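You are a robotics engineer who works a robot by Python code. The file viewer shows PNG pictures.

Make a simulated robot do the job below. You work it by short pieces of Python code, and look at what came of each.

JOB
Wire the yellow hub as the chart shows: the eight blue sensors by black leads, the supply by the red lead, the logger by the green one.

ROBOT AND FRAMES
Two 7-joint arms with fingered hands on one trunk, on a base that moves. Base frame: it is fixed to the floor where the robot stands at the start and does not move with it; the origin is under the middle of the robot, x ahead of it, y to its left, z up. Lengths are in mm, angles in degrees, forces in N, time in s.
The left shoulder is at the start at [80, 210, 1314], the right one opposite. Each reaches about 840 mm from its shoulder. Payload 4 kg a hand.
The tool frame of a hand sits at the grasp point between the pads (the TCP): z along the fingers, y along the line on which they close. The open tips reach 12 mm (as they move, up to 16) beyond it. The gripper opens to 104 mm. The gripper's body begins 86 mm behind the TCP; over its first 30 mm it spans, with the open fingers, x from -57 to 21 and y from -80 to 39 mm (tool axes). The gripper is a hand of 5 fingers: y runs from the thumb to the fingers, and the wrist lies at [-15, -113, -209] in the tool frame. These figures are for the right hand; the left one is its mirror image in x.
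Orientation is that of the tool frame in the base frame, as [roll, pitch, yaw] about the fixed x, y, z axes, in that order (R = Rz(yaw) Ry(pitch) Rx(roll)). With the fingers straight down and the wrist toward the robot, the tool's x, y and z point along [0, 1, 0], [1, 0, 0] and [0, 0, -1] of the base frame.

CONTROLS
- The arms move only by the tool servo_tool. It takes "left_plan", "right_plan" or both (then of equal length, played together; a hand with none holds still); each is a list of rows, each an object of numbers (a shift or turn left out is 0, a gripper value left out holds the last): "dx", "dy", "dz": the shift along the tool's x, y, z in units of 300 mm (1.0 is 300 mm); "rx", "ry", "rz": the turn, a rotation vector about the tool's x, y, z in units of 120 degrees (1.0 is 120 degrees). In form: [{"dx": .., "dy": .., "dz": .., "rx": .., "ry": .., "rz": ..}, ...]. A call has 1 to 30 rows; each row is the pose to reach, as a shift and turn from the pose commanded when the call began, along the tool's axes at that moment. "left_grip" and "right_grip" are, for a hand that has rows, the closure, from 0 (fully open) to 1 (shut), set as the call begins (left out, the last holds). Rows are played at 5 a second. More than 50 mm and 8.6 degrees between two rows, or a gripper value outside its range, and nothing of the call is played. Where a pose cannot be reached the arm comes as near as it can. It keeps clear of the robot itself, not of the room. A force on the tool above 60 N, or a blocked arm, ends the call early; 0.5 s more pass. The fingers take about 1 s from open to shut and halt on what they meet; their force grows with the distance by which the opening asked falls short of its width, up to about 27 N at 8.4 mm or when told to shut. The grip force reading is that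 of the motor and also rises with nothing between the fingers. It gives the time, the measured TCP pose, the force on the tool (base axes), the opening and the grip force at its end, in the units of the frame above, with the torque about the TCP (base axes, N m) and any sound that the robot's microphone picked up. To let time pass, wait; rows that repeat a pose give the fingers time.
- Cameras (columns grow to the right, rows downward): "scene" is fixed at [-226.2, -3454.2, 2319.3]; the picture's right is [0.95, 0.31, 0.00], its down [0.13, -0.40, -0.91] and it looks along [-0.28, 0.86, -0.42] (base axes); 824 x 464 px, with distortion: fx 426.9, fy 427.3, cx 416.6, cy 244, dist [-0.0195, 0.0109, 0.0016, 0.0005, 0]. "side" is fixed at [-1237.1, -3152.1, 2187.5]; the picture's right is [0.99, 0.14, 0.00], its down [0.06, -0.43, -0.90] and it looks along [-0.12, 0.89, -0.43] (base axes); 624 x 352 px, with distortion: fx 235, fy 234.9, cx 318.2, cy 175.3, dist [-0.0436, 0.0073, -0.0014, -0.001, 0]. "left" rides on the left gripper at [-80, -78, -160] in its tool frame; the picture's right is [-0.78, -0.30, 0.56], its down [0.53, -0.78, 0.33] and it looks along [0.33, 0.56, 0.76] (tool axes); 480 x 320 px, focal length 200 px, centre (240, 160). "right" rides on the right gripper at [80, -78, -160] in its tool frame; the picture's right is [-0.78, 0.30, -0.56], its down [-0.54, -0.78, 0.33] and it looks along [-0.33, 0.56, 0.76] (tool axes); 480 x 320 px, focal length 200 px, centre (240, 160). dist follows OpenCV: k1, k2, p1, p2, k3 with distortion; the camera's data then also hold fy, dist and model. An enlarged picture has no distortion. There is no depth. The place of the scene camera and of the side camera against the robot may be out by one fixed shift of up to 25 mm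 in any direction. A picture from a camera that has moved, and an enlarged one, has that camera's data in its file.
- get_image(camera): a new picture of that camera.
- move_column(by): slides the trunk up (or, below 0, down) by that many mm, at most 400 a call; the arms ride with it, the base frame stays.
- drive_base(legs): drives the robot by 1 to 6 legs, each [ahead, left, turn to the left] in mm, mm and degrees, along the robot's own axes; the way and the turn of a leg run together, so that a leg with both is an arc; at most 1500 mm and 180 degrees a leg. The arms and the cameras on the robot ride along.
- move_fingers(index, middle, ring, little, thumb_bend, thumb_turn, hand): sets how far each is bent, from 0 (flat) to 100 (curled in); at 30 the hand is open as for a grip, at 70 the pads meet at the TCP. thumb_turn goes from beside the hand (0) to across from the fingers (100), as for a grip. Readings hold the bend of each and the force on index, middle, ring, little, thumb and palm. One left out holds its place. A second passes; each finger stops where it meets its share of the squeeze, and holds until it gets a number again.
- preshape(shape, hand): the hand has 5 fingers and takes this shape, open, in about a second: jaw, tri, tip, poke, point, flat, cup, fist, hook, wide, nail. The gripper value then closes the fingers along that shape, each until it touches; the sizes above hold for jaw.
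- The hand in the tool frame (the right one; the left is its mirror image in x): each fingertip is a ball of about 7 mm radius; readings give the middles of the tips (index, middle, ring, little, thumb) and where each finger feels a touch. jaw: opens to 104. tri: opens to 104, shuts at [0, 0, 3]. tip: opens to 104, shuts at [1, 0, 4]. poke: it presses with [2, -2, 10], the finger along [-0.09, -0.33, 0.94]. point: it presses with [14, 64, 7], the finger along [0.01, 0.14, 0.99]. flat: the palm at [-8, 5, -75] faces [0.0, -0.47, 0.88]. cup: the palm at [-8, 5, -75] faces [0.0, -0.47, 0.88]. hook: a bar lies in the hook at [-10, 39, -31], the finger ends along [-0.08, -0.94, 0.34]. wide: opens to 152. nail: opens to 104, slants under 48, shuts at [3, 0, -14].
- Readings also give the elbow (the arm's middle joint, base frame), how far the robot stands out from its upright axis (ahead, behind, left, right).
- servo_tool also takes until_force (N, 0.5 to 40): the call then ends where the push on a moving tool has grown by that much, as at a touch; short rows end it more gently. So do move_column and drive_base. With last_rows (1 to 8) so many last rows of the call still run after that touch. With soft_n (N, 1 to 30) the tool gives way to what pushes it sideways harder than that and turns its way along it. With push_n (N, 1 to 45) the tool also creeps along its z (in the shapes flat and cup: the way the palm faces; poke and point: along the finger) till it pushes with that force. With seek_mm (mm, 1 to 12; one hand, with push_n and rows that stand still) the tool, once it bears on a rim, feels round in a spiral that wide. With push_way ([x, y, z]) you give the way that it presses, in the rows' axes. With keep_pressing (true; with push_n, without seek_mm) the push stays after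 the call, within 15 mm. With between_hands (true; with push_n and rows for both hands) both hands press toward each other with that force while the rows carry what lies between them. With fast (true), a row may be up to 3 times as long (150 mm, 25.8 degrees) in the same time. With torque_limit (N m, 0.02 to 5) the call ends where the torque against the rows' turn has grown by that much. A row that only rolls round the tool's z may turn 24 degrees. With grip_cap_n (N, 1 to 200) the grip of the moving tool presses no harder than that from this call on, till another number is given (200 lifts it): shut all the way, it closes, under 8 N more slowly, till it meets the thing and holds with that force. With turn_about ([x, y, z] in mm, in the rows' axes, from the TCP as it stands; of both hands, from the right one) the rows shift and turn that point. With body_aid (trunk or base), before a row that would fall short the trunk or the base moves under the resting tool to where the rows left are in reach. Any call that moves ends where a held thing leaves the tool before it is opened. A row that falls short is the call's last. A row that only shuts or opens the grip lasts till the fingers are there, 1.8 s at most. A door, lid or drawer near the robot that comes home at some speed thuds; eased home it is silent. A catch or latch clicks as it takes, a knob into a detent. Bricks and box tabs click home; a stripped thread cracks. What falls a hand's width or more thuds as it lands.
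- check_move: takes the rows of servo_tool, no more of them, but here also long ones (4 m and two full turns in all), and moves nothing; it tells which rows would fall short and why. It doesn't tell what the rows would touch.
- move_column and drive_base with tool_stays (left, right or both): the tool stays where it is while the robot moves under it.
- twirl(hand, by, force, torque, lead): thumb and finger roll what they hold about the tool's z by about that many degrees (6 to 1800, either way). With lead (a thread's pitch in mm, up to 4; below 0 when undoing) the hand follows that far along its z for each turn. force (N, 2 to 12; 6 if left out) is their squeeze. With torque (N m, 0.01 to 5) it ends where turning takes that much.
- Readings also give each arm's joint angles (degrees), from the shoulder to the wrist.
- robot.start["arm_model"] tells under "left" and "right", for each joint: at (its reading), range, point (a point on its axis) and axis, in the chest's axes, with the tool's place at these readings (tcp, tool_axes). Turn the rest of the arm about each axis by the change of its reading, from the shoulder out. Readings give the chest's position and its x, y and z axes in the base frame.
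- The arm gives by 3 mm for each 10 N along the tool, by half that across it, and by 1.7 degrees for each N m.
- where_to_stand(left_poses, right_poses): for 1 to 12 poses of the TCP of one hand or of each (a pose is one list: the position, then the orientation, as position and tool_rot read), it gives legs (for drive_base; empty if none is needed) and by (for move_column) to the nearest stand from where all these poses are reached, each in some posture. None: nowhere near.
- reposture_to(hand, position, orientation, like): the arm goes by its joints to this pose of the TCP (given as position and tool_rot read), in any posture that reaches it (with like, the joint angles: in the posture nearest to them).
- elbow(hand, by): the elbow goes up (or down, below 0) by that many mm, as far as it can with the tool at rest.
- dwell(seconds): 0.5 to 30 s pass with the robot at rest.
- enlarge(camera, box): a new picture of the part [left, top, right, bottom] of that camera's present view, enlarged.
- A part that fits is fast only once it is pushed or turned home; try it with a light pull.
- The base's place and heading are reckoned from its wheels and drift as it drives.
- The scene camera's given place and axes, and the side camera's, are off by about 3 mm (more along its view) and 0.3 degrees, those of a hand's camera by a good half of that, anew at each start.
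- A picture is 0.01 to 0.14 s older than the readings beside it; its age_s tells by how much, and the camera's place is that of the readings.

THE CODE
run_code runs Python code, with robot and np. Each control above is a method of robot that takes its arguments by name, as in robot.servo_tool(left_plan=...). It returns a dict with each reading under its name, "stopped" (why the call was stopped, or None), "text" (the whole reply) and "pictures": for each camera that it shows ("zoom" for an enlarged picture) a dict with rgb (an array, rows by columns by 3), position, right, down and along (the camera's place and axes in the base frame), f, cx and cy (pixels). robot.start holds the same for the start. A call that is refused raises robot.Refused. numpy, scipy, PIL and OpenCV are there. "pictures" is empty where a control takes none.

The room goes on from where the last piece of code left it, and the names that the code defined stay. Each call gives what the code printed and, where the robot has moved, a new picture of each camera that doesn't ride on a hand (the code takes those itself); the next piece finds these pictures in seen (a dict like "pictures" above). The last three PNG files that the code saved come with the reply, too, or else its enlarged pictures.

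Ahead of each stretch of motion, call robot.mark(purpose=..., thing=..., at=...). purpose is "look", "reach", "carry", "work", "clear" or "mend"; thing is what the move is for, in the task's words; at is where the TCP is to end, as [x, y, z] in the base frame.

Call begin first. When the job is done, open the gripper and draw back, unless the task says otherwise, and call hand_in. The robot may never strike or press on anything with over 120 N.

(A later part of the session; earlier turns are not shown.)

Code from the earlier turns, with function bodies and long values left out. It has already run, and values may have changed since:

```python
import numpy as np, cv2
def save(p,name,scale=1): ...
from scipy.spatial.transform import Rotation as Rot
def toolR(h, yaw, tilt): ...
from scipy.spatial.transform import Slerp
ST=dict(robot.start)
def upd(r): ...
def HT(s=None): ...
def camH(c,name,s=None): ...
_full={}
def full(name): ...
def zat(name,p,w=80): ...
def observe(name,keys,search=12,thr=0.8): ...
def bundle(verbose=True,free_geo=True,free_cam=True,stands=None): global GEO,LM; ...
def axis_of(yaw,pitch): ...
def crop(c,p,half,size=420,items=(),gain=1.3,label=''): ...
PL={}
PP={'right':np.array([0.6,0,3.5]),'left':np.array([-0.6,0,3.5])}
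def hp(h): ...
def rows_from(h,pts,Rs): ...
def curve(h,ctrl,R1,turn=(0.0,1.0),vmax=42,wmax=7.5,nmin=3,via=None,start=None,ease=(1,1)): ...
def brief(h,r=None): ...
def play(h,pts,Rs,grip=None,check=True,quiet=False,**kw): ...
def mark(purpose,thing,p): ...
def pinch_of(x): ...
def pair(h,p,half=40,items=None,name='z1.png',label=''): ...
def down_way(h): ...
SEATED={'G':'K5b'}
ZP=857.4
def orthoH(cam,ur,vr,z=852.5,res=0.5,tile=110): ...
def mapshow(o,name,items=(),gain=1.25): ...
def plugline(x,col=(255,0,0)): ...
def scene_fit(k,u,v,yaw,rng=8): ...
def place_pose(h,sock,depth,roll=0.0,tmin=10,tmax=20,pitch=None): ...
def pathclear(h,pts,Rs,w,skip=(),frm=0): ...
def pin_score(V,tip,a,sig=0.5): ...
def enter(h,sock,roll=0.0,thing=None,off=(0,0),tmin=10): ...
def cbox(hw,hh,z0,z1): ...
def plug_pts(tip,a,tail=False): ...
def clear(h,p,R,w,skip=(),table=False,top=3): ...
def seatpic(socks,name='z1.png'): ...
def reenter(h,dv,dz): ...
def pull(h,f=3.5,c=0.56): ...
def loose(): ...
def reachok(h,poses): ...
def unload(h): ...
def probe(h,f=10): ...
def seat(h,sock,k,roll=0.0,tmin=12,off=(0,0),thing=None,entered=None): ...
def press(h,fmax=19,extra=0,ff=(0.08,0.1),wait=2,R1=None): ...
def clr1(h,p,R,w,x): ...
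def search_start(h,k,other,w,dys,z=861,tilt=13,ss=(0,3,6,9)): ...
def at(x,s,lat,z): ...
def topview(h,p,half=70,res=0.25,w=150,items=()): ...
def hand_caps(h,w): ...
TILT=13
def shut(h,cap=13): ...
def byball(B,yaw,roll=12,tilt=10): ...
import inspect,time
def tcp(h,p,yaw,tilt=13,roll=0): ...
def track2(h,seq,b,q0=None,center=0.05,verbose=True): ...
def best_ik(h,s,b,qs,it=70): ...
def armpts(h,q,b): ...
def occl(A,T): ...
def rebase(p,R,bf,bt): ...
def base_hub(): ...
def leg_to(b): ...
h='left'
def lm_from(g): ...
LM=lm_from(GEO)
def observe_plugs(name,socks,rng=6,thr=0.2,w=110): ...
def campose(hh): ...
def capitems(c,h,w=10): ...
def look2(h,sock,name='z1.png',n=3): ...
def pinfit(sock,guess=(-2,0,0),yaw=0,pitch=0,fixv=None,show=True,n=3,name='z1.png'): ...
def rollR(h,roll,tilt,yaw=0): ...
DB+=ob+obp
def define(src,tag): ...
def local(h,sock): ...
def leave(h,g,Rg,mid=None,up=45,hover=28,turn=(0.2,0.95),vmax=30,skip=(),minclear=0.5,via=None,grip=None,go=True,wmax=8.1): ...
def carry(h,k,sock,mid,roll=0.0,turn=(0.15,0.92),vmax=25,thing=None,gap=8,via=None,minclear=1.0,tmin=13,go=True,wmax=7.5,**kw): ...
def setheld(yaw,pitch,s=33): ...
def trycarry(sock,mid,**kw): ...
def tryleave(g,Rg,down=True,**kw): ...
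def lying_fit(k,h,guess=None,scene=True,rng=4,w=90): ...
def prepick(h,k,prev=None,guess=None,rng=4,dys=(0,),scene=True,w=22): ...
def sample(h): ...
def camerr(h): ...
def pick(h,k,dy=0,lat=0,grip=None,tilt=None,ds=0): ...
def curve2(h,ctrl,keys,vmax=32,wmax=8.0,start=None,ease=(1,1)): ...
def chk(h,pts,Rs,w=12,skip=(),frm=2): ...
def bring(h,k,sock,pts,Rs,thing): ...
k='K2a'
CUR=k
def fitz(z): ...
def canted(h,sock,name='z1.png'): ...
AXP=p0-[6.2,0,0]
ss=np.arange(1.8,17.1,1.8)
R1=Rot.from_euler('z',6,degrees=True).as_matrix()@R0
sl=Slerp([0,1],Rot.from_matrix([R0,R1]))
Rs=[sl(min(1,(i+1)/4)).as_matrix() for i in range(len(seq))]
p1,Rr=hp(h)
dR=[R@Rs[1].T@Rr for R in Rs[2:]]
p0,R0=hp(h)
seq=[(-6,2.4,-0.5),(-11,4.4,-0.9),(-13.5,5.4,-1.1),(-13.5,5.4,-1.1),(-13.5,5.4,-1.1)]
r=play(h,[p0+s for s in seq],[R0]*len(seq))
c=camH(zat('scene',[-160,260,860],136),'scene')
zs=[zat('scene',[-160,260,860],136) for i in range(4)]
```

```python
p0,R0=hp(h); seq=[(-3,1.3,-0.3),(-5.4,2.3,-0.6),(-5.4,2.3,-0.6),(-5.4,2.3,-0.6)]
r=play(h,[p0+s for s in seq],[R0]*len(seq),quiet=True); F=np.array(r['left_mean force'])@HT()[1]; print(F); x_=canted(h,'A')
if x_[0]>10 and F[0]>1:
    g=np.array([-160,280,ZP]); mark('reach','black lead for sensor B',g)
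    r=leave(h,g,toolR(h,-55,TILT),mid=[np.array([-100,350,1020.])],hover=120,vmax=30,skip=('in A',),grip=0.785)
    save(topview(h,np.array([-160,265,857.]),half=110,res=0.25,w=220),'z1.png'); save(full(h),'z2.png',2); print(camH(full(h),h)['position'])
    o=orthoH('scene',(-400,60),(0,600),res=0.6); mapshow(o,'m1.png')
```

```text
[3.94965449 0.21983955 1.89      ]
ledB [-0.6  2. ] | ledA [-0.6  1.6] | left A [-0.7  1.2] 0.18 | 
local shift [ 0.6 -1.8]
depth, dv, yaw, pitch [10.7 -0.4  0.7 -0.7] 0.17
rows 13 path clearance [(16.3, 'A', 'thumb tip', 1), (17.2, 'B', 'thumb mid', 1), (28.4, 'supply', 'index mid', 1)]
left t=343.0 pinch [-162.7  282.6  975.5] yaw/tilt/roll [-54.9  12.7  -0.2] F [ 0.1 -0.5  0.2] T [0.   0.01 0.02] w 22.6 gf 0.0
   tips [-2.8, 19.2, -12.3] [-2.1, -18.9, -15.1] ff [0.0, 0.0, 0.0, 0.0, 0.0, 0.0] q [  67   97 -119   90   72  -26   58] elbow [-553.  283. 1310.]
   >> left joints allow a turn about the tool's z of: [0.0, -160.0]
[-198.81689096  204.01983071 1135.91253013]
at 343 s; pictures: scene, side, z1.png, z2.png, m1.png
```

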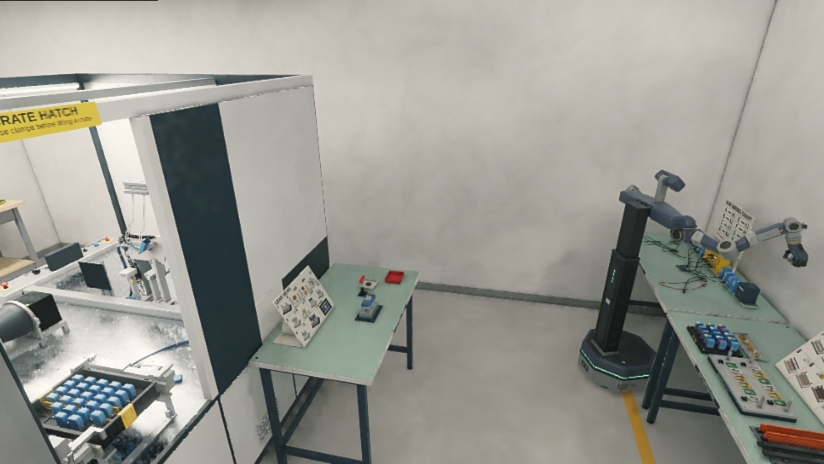

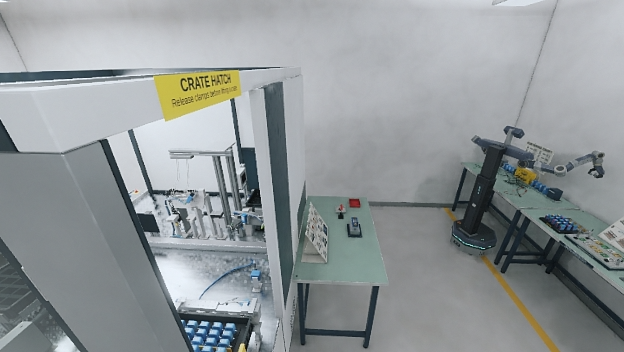

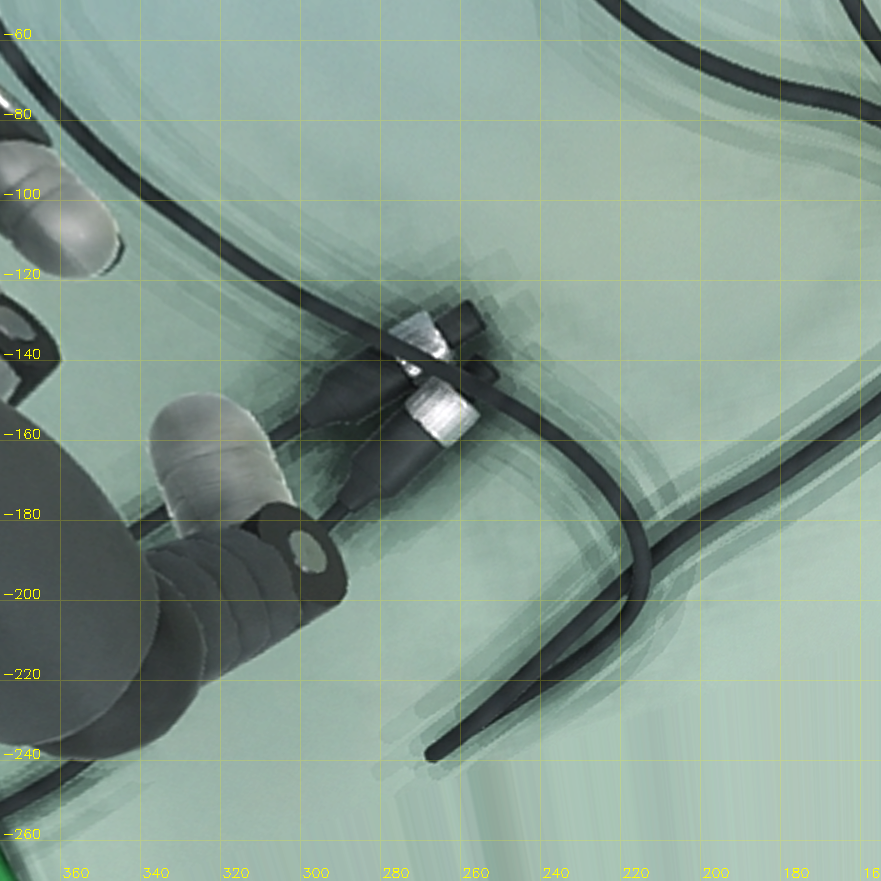

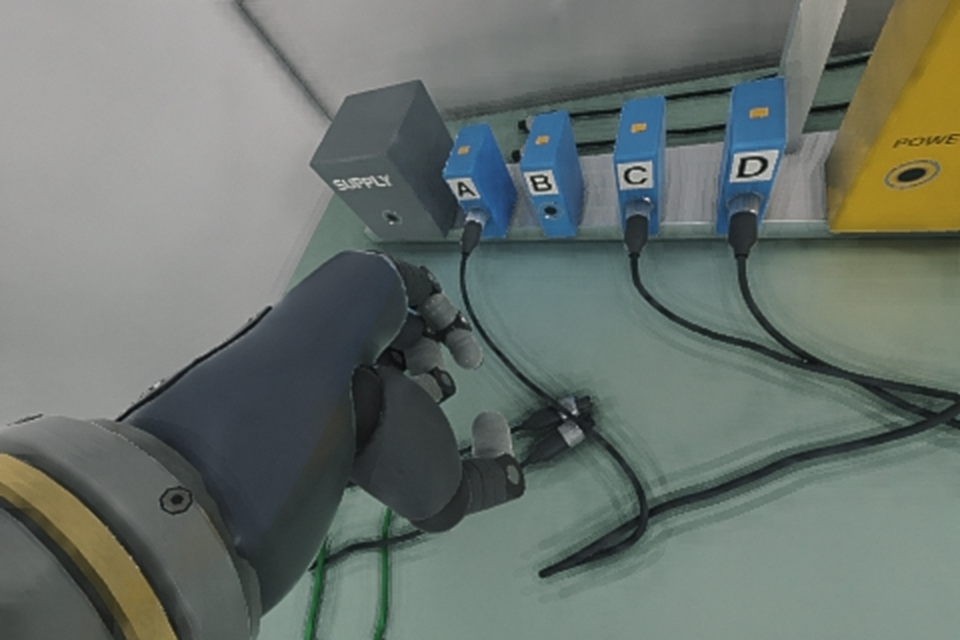

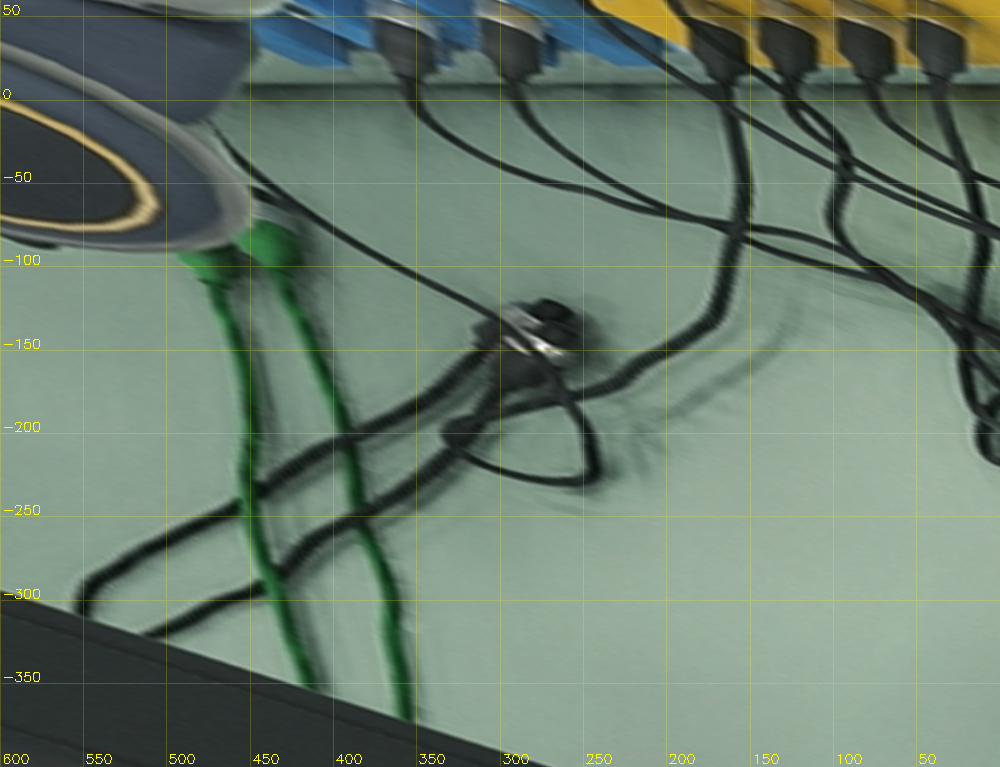

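```python
im1=lying_fit('K1a',h,guess=(-142,276,-59),scene=False,rng=4); im2=lying_fit('K1b',h,guess=(-159,270,-46),scene=False,rng=4)
ob,ims=observe('left',['B','SUPPLY','POWER','X1','X2','ledA','ledB','ledC','ledD'],search=6)
save(np.hstack([im1,im2]),'z1.png')
xa,xb=PL['K1a'],PL['K1b']
for s in (44,48,52,56): 
    q=at(xb,s,0,ZP); aa=axis_of(xa[3],0); w_=q-xa[:3]; print(s,q.round(1),'to K1a axis',np.linalg.norm(w_-(w_@aa)*aa).round(1),'at its s',round(25-w_@aa,1))
mark('reach','black lead for sensor B',at(xb,52,0,ZP))
r=upd(robot.preshape(shape='tip',hand='left')); PP['left']=np.array([-0.6,0,3.5]); brief(h,r); print(ST['left_fingertips'],ST['left_bend'])
```

```text
K1a first fit [-143.3  275.1  857.4  -53.     2.6] 0.18 | hand camera [-143.4  275.2  857.4  -53.7    4. ] good 0.41
K1b first fit [-158.4  270.2  857.4  -46.3    2.3] 0.26 | hand camera [-158.4  270.2  857.4  -46.6    3.6] good 0.81
left B 0.93 [-2.2  1.4] | left SUPPLY 0.8 [-2.4  1.6] | left POWER 0.89 [-1.6  1. ] | left ledA 0.92 [-1.   1.6] | left ledB 0.92 [-1.4  1.4] | left ledC 0.9 [-1.6  1.2] | left ledD 0.9 [-1.8  1.2] | 
44 [-171.4  284.   857.4] to K1a axis 17.1 at its s 49.0
48 [-174.2  286.9  857.4] to K1a axis 17.6 at its s 52.9
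52 [-176.9  289.8  857.4] to K1a axis 18.0 at its s 56.9
56 [-179.7  292.7  857.4] to K1a axis 18.4 at its s 60.9
left t=343.9 pinch [-161.   280.8  957.2] yaw/tilt/roll [-54.9  12.7  -0.3] F [ 0.3  0.3 -0.7] T [-0.01  0.   -0.02] w 96.8 gf 0.0
   tips [-0.5, 57.0, 3.0] [-1.2, -58.6, 1.5] ff [0.0, 0.0, 0.1, 0.0, 0.0, 0.0] q [  67   97 -119   90   72  -26   58] elbow [-552.  280. 1311.]
[[-0.5, 57.0, 3.0], [9.5, -4.4, -47.2], [25.1, -7.1, -54.9], [36.6, -8.3, -62.4], [-1.2, -58.6, 1.5]] [31.0, 93.0, 95.0, 96.0, 34.0, 97.0]
at 344 s; pictures: scene, side, z1.png
```

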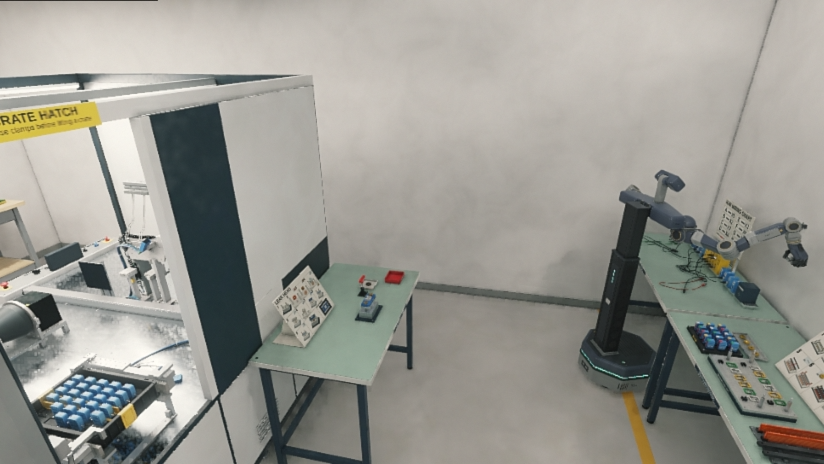

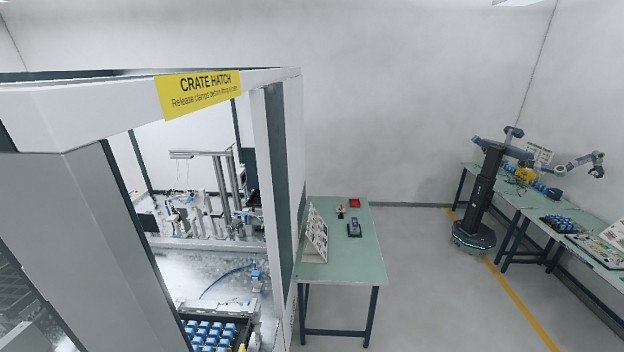

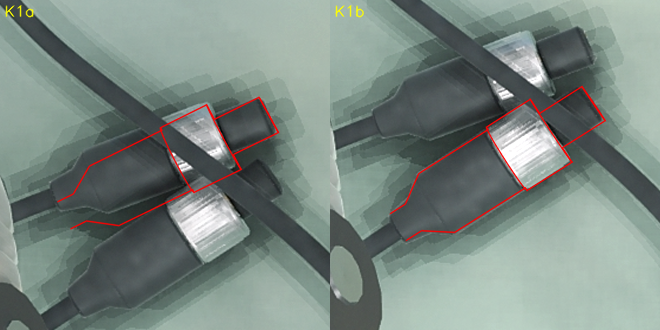

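```python
DB+=ob; bundle(free_geo=False,verbose=False)
im2=lying_fit('K1b',h,scene=False,rng=3); xb=PL['K1b']; g=at(xb,51,0,ZP); Rg=toolR(h,xb[3]-2,8)
pts,Rs=curve(h,[g+[0,0,60],g+[0,0,24]],Rg,vmax=22)
r=play(h,pts,Rs,grip=0.885); sample(h)
im2=lying_fit('K1b',h,scene=False,rng=3); xb=PL['K1b']
tv=topview(h,at(xb,40,8,857),half=45,res=0.12,w=110,items=[plugline(xb)]); save(tv,'z1.png'); print(at(xb,51,0,ZP).round(1),camerr(h).round(1))
pair(h,at(xb,45,0,865),50,name='z2.png')
```

```text
K1b first fit [-158.2  269.9  857.4  -46.1    1.4] 0.27 | hand camera [-158.1  269.9  857.4  -46.5    2.9] good 0.71
left t=348.3 pinch [-176.6  288.5  882. ] yaw/tilt/roll [-48.4   8.2   0.3] F [ 0.6  0.2 -0.7] T [ 0.02 -0.   -0.02] w 9.4 gf 0.1
   tips [-0.9, 11.3, 3.8] [-0.1, -14.0, 3.2] ff [0.0, 0.0, 0.0, 0.1, 0.1, 0.0] q [  67   84 -120   88   44  -34   76] elbow [-555.  283. 1237.]
   >> left joints allow a turn about the tool's z of: [30.0, -150.0]
K1b first fit [-158.6  269.7  857.4  -46.4    1.4] 0.28 | hand camera [-158.6  269.7  857.4  -46.8    2.5] good 0.88
[-176.4  288.7  857.4] [-0.2  0.6  0.1]
at 348 s; pictures: scene, side, z1.png, z2.png
```

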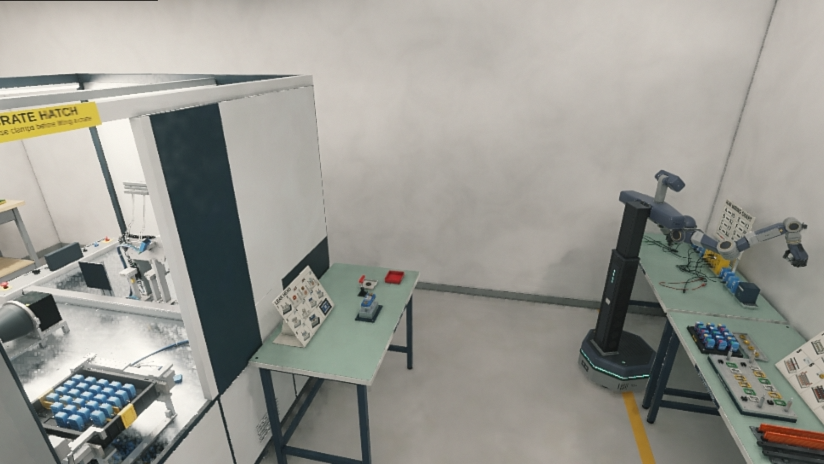

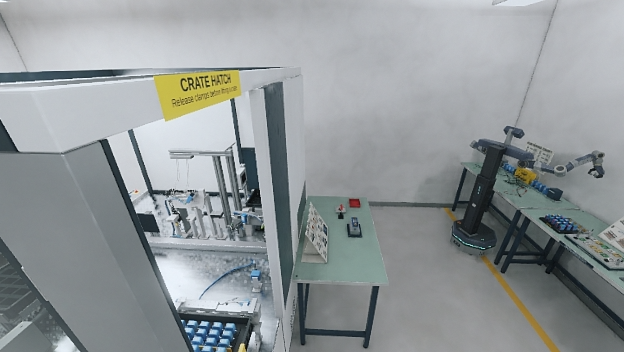

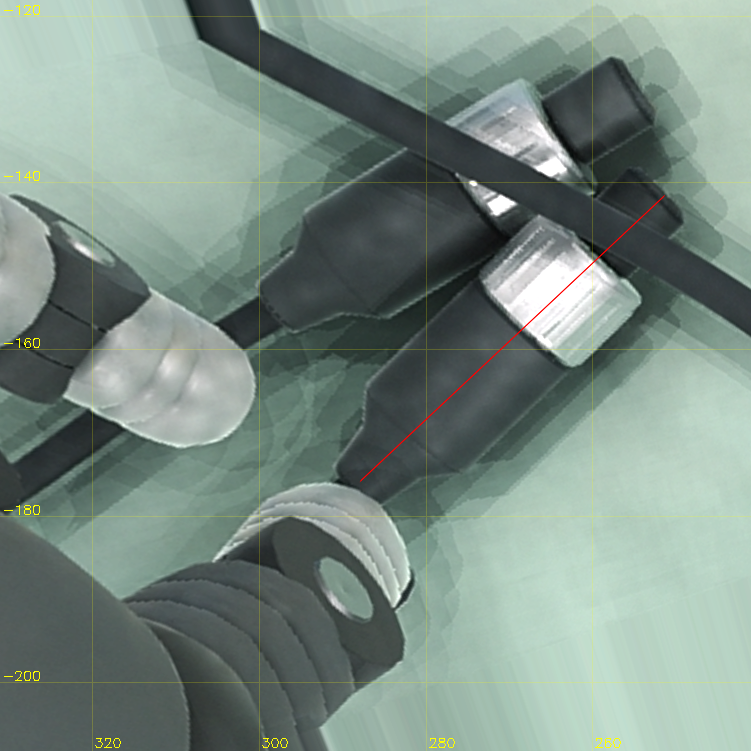

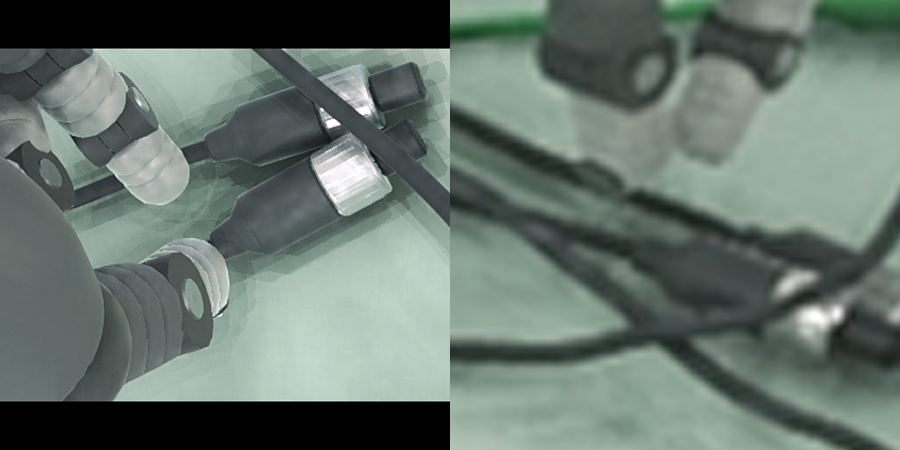

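```python
g=at(xb,50,0.65,ZP)-np.r_[camerr(h)[:2],0]; p0,R0=hp(h)
zs=[877,872,868,864.5,862,860,858.5,857.2,856]
r=play(h,[np.r_[g[:2],z] for z in zs],[R0]*len(zs),until_force=3.5)
if hp(h)[0][2]<862:
    r=upd(robot.servo_tool(left_plan=[{},{}],left_grip=1.0,grip_cap_n=10,push_n=2.0,push_way=down_way(h))); brief(h,r)
pair(h,at(xb,45,0,860),45,name='z2.png')
```

```text
left t=350.6 pinch [-174.9  288.1  859.4] yaw/tilt/roll [-48.4   8.2   0.3] F [-0.3 -0.9  0.6] T [-0.   -0.01  0.02] w 13.6 gf 0.1
   tips [-0.9, 12.6, 2.8] [-0.1, -14.0, 3.2] ff [0.0, 0.1, 0.0, 0.0, 0.4, 0.1] q [  66   80 -121   85   41  -32   78] elbow [-548.  283. 1226.]
   >> left joints allow a turn about the tool's z of: [30.0, -140.0] | stopped in row 9 (left hand): the force on the tool changed by as much as was asked; the commanded pose now lies on the row's line, as far along as the tool got
left t=352.1 pinch [-175.4  288.7  859.8] yaw/tilt/roll [-48.4   8.2   0.3] F [-1.   0.4  3.5] T [0.01 0.05 0.03] w 0.2 gf 4.9
   tips [-0.7, 8.6, 5.4] [-0.1, -8.1, 4.1] ff [6.1, 0.1, 0.1, 0.1, 7.4, 0.1] q [  66   80 -121   85   41  -32   78] elbow [-548.  283. 1226.]
   >> left_mean force: [-0.27, 0.53, 1.43] | left_touch: [[-1.8, 5.1, 5.3], -, -, -, [0.4, -3.5, 6.9]] | right_mean force: [-0.01, 0.44, -0.04] | left joints allow a turn about the tool's z of: [30.0, -140.0]
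at 352 s; pictures: scene, side, z2.png
```

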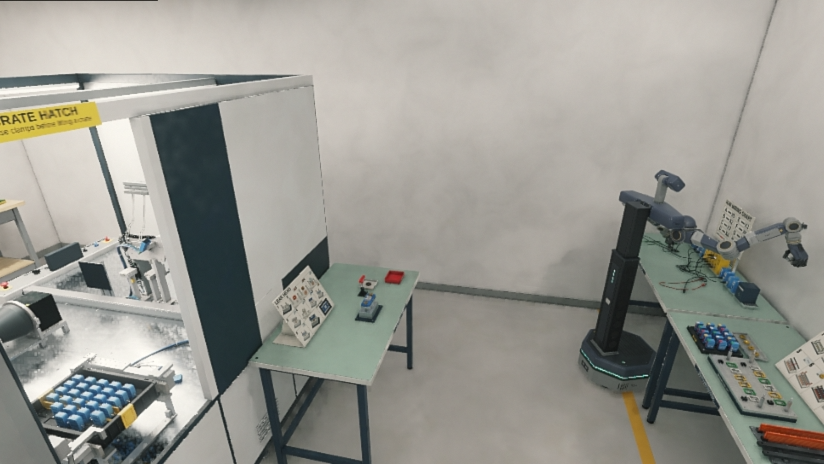

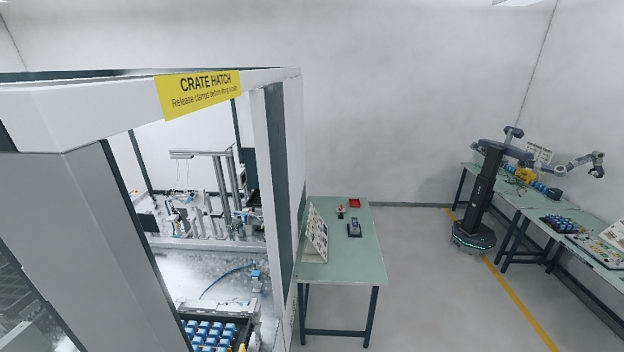

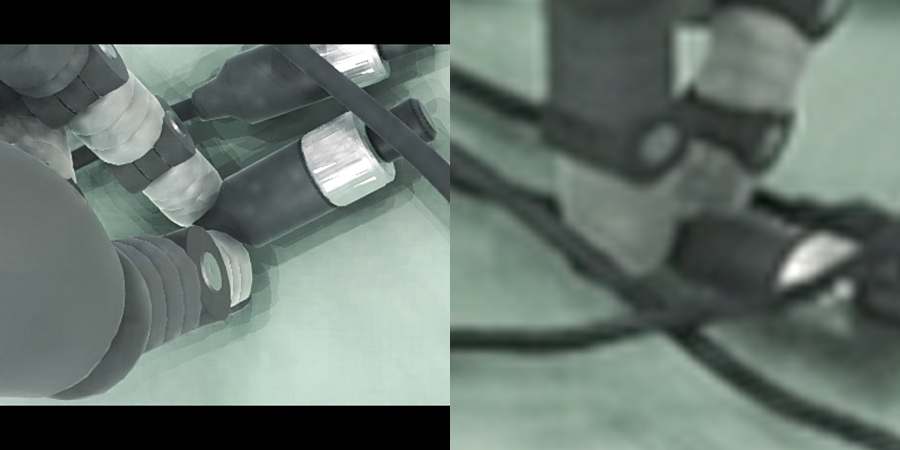

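```python
p=hp(h)[0]; a=axis_of(xb[3],0)
OPT={}
for e_,yw in (((-295,235),-85),((-290,200),-85),((-285,150),-80),((-295,235),-65)):
    e=np.array([*e_,862.]); ctrl=[p-34*a+[0,0,2],p-40*a+[0,0,20],p-25*a+[-5,0,130],e+[0,20,140],e+[0,3,35],e]
    pts,Rs=curve2(h,ctrl,[(0.25,None),(0.85,toolR(h,yw,8))],vmax=17); OPT[e_,yw]=(pts,Rs)
    print(e_,yw,len(pts),robot.check_move(left_plan=rows_from(h,pts[:30],Rs[:30]))['text'].split('\n')[0][:120])
print(np.round(OPT[(-290,200),-85][0]).astype(int).tolist())
```

```text
(-295, 235) -85 18 every row is in reach
(-290, 200) -85 19 every row is in reach
(-285, 150) -80 21 every row is in reach
(-295, 235) -65 18 every row is in reach
[[-178, 292, 860], [-186, 300, 864], [-194, 306, 876], [-200, 306, 891], [-206, 302, 906], [-213, 296, 920], [-220, 289, 932], [-229, 279, 941], [-239, 268, 948], [-250, 256, 950], [-260, 243, 947], [-269, 232, 940], [-277, 222, 929], [-283, 214, 916], [-287, 208, 902], [-289, 204, 886], [-290, 201, 873], [-290, 200, 865], [-290, 200, 862]]
at 352 s; pictures: scene, side
```

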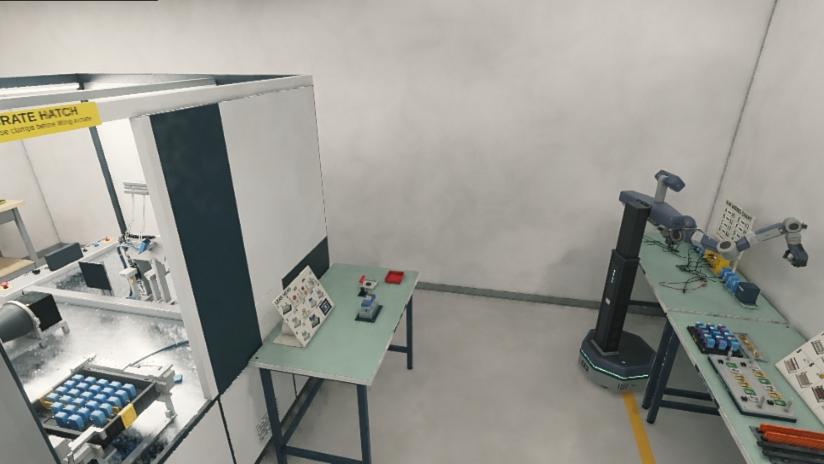

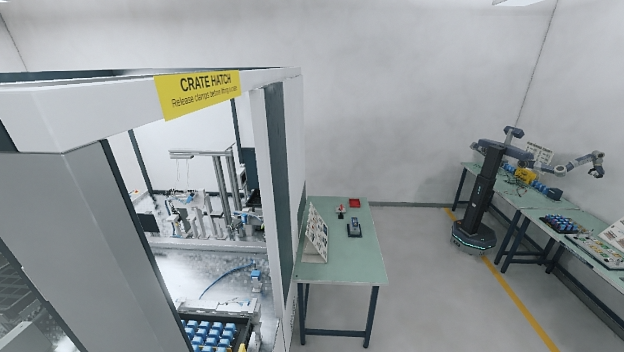

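```python
pts,Rs=OPT[(-290,200),-85]
mark('carry','black lead plug for hub socket X2, out to a free place',pts[-1])
r=play(h,[q+[0,0,0.8] for q in pts],Rs)
pair(h,hp(h)[0]+[0,-20,0],50,name='z2.png')
o=orthoH('scene',(-440,60),(0,600),res=0.6); mapshow(o,'m1.png')
```

```text
left t=358.5 pinch [-288.7  198.5  861.8] yaw/tilt/roll [-85.    8.   -0.4] F [ 0.3 -0.1  0. ] T [-0.03 -0.04 -0.02] w 0.2 gf 4.2
   tips [-0.9, 9.2, 5.8] [1.4, -6.6, 4.0] ff [5.1, 0.0, 0.1, 0.1, 4.9, 0.0] q [ 74   6 -37 102  37 -88 -45] elbow [-557.    1.  962.]
   >> left_touch: [[-1.1, 4.9, 6.5], -, -, -, [0.1, -2.1, 5.9]] | left joints allow a turn about the tool's z of: [170.0, -110.0]
at 360 s; pictures: scene, side, z2.png, m1.png
```

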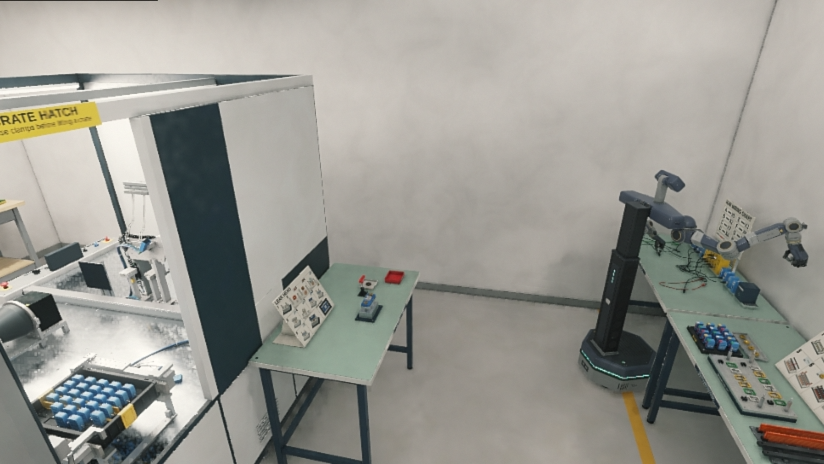

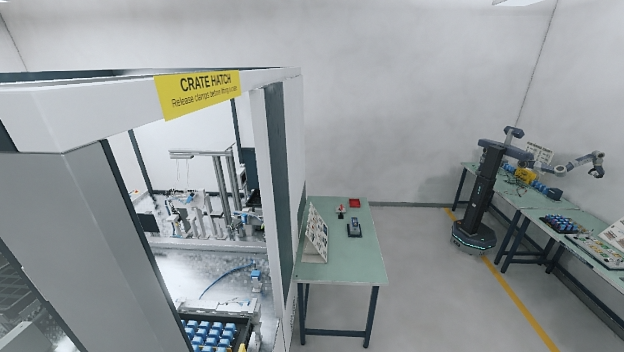

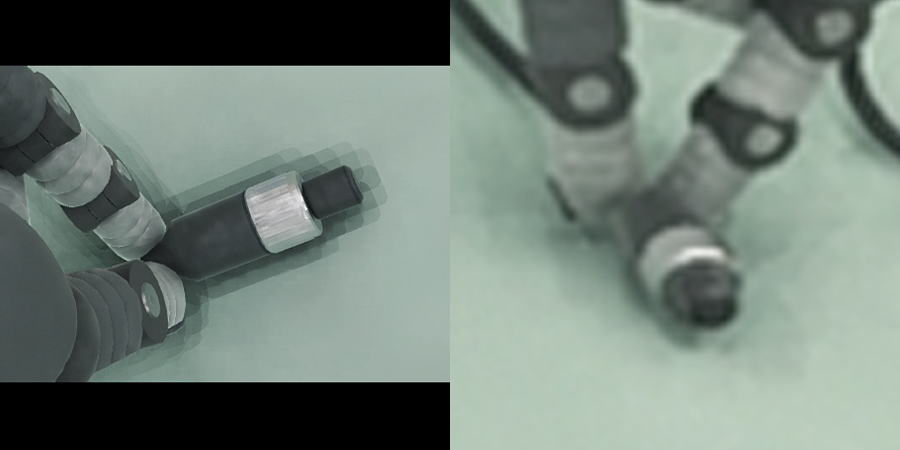

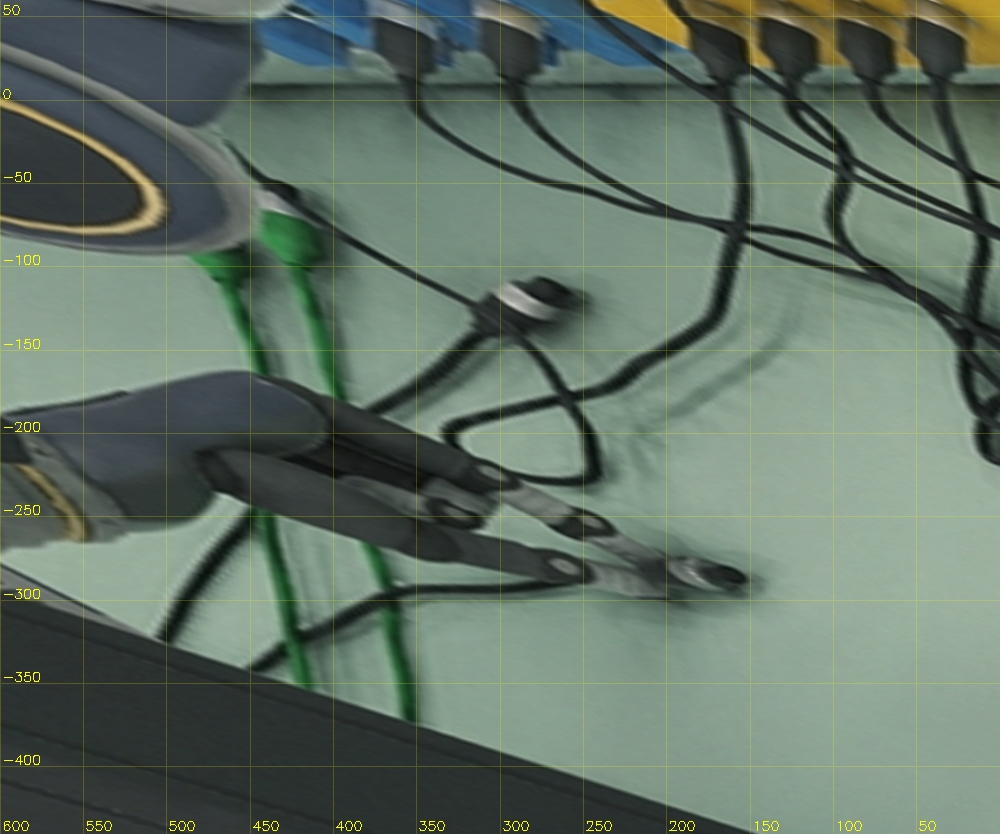

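```python
k='K1b'; p0,R0=hp(h); x=np.array([-286.5,173.5,ZP,-85,0]); g=pinch_of(x)
mark('reach','black lead plug for hub socket X2',g)
Rg=toolR(h,-85,TILT); pts,Rs=curve(h,[p0+[0,0,30],g+[-4,0,52]],Rg,vmax=16,turn=(0.3,1))
r=play(h,[p0-[0,0,1.5],p0-[0,0,1.5]]+pts,[R0,R0]+Rs,grip=0.8,quiet=True)
r=upd(robot.preshape(shape='nail',hand='left')); PP['left']=np.array([-2.3,-0.6,-15.]); brief(h,r)
prepick(h,k,guess=(-286.5,173.5,-85),rng=8)
save(topview(h,np.array([-200,230,857.]),half=130,res=0.3,w=240,items=loose()),'z2.png')
```

```text
left t=362.4 pinch [-293.   181.8  927.6] yaw/tilt/roll [-84.9  13.1   0.1] F [-0.4  0.1 -0.3] T [-0.02  0.03  0.04] w 95.5 gf 0.1
   tips [-0.4, 55.0, 3.0] [0.2, -58.6, 1.6] ff [0.0, 0.0, 0.1, 0.0, 0.0, 0.0] q [ 76  10 -39 108  43 -96 -36] elbow [-565.   20.  965.]
K1b first fit [-299.3  173.3  857.6  -87.9    0.1] 0.33 | hand camera [-299.3  173.4  857.4  -87.9    1.1] good 0.95
footprint 0 [(122.2, 'K1a', 'index base'), (151.2, 'in D', 'index base'), (158.3, 'in C', 'index base')]
pinch target [-299.5  179.4  857.4]
at 364 s; pictures: scene, side, z1.png, z2.png
```

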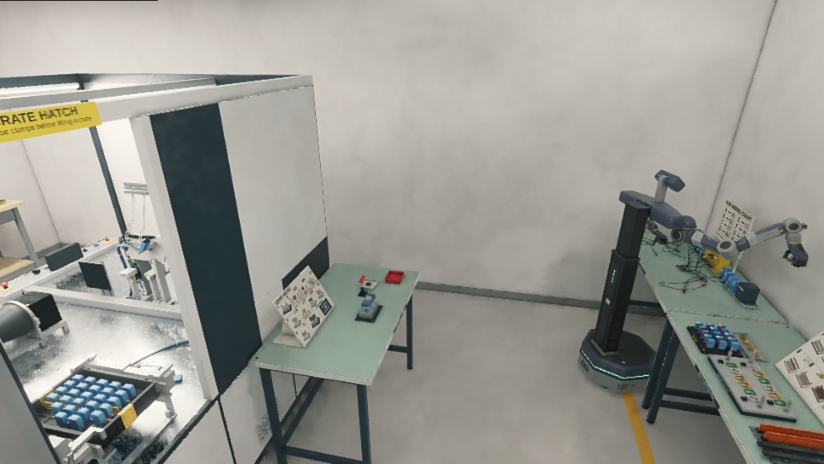

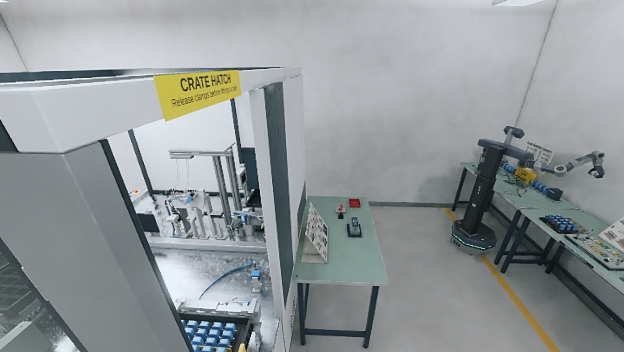

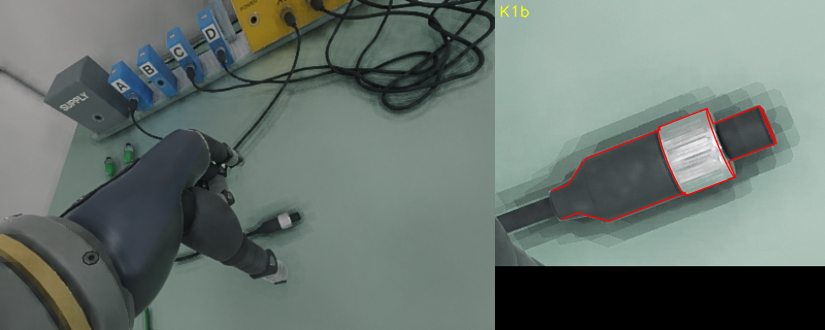

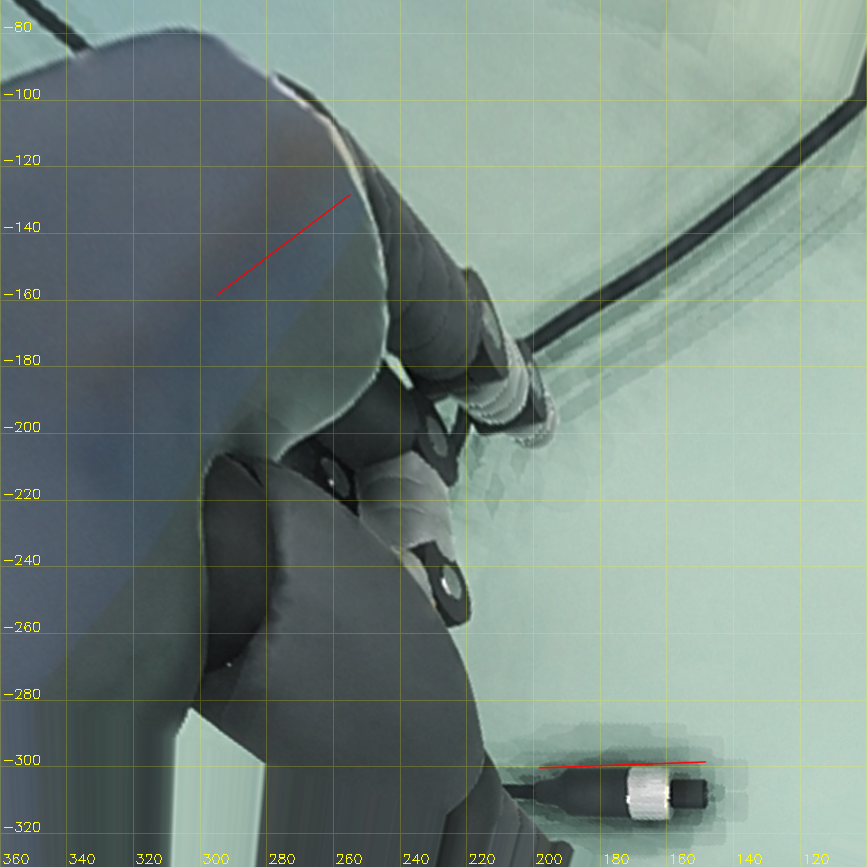

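```python
c=camH(zat('scene',[-320,173,ZP],136),'scene'); save(crop(c,np.array([-320,173,ZP]),80,500),'z2.png')
_full.clear(); scene_fit(k,-312,173,-92,rng=14); prepick(h,k,rng=5); x1=PL[k].copy(); time.sleep(1); _=lying_fit(k,h); print(PL[k]-x1)
```

```text
K1b [-318.5  175.5  857.4  -91.3   -3.1] 0.29
K1b first fit [-318.8  173.1  857.6  -93.3   -0.1] 0.31 | hand camera [-318.8  173.2  857.4  -93.4    0.8] good 0.97
footprint 0 [(138.1, 'K1a', 'little'), (169.3, 'in D', 'index base'), (177.4, 'in C', 'index base')]
pinch target [-318.4  179.2  857.4]
K1b first fit [-318.8  173.1  857.5  -93.2   -0.7] 0.32 | hand camera [-318.8  173.2  857.4  -93.4    0.2] good 0.96
[0.00233082 0.05942883 0.         0.035172   0.        ]
at 367 s; pictures: z2.png, z1.png
```

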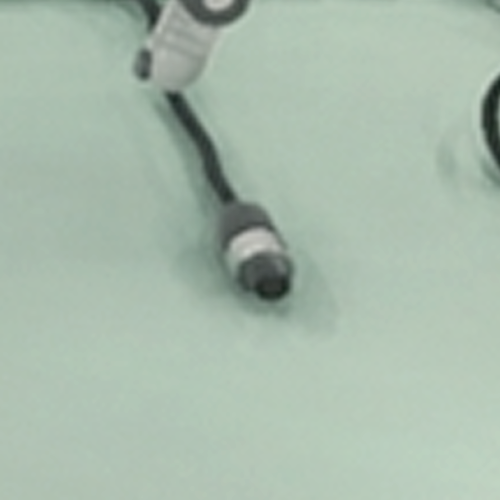

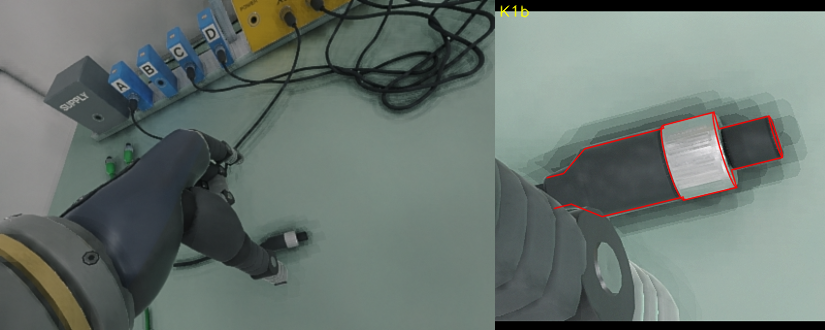

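```python
x=PL[k]; g=pinch_of(x); Rg=toolR(h,x[3],TILT)
pts,Rs=curve(h,[g+[0,0,58],g+[0,0,30]],Rg,vmax=12,nmin=6)
r=play(h,pts,Rs,grip=0.79,quiet=True); prepick(h,k)
CUR=k; print(pick(h,k))
```

```text
K1b first fit [-319.1  172.9  857.6  -93.3   -0.6] 0.3 | hand camera [-319.1  173.   857.4  -93.5    0.4] good 0.89
footprint 0 [(138.3, 'K1a', 'little'), (169.6, 'in D', 'index base'), (177.8, 'in C', 'index base')]
pinch target [-318.7  179.   857.4]
left t=371.3 pinch [-319.9  177.5  856.9] yaw/tilt/roll [-93.7  12.8  -0.2] F [ 0.8 -0.3  0.1] T [-0.03  0.04  0.01] w 22.9 gf 0.1
   tips [-3.0, 18.0, -14.5] [-2.4, -18.7, -14.7] ff [0.1, 0.0, 0.0, 0.0, 0.7, 0.0] q [ 80   4 -36  98  41 -95 -57] elbow [-560.  -13.  964.]
   >> left_touch: [-, -, -, -, [1.9, -21.2, -8.3]] | left joints allow a turn about the tool's z of: [160.0, -120.0] | stopped in row 10 (left hand): the force on the tool changed by as much as was asked; the commanded pose now lies on the row's line, as far along as the tool got
left t=373.1 pinch [-318.7  178.2  857.1] yaw/tilt/roll [-93.7  12.7   0.2] F [-0.9 -0.6  2.8] T [ 0.01 -0.02  0.  ] w 10.0 gf 13.1
   tips [-3.4, 10.8, -14.4] [-3.0, -13.1, -16.1] ff [13.4, 0.0, 0.0, 0.0, 11.3, 0.1] q [ 79   4 -36  98  42 -95 -57] elbow [-560.  -13.  964.]
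   >> left_mean force: [0.25, -0.13, 3.9] | left_touch: [[-3.6, 7.8, -14.3], -, -, -, [-3.1, -7.7, -15.5]] | right_mean force: [0.16, 0.12, 0.07] | left joints allow a turn about the tool's z of: [160.0, -120.0]
held: tip [-324.2  148.6  857.4] yaw,pitch [-98.3  -0.5] good 0.81 grip pt [-1.1 -0.5] s 30.1 in-hand yaw,pitch [-4.7 13.1]  
True
at 373 s; pictures: scene, side, z1.png
```

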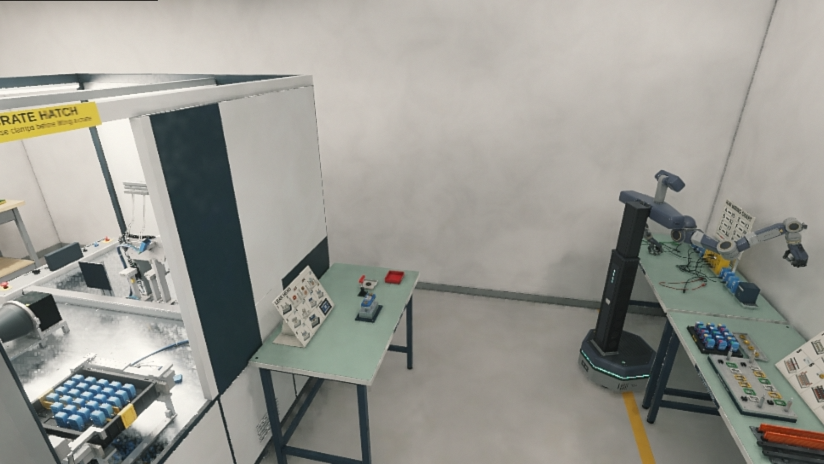

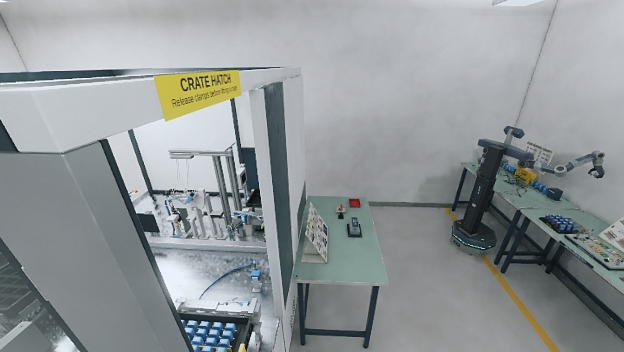

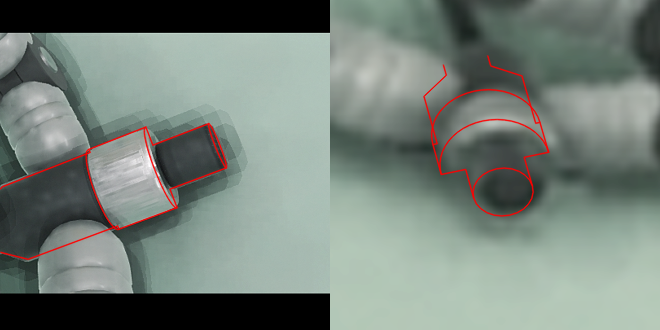

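```python
p=hp(h)[0]; setheld(-4,12,30.5); e,Re=place_pose(h,'X2',-10,24,tmin=13)
ctrl=[p+(5,-15,80),(-290,20,970),(-240,-70,1010),e+[-70,14,45],e+[-16,0,5],e]
pts,Rs=curve2(h,ctrl,[(0.15,None),(0.92,Re)],vmax=26)
bring(h,k,'X2',pts,Rs,'black lead plug to hub socket X2')
o=orthoH('scene',(-440,60),(0,600),res=0.6); mapshow(o,'m1.png')
```

```text
22 [(8.5, 'in X3', 'thumb mid', 21), (30.6, 'hub', 'thumb tip', 21)] every row is in reach
left t=377.9 pinch [-41.   31.4 968.7] yaw/tilt/roll [  8.6   9.9 -24.5] F [ 0.7 -0.6 -0.9] T [-0.01  0.   -0.02] w 9.5 gf 12.8
   tips [-5.3, 10.3, -14.1] [-3.0, -13.1, -16.1] ff [10.2, 0.0, 0.0, 0.1, 10.0, 0.0] q [  15   61  -64   73   38 -101  123] elbow [-348.  144. 1104.]
   >> left_touch: [[-4.8, 6.9, -13.7], -, -, -, [-4.4, -7.7, -14.9]] | left joints allow a turn about the tool's z of: [100.0, -90.0]
ledD [0.8 0.4] | left X8 [0.3 0.7] 0.16 | left X7 [0.3 0.2] 0.07 | left X4 [0.2 0.8] 0.24 | left X6 [0.4 0. ] 0.28 | left X3 [ 0.3 -1.1] 0.24 | left X5 [0.1 0.2] 0.30 | 
local shift [-0.4 -0.1]
held: tip [ -8.1  30.6 969.2] yaw,pitch [-1.3  1.3] good 0.57 grip pt [0.2 0.2] s 33.3 in-hand yaw,pitch [-5.4 11.9] scene: +3.8 along the ray (score 0.70) tip-socket [-8.1 -1.6  1.8]
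at 380 s; pictures: scene, side, z1.png, m1.png
```

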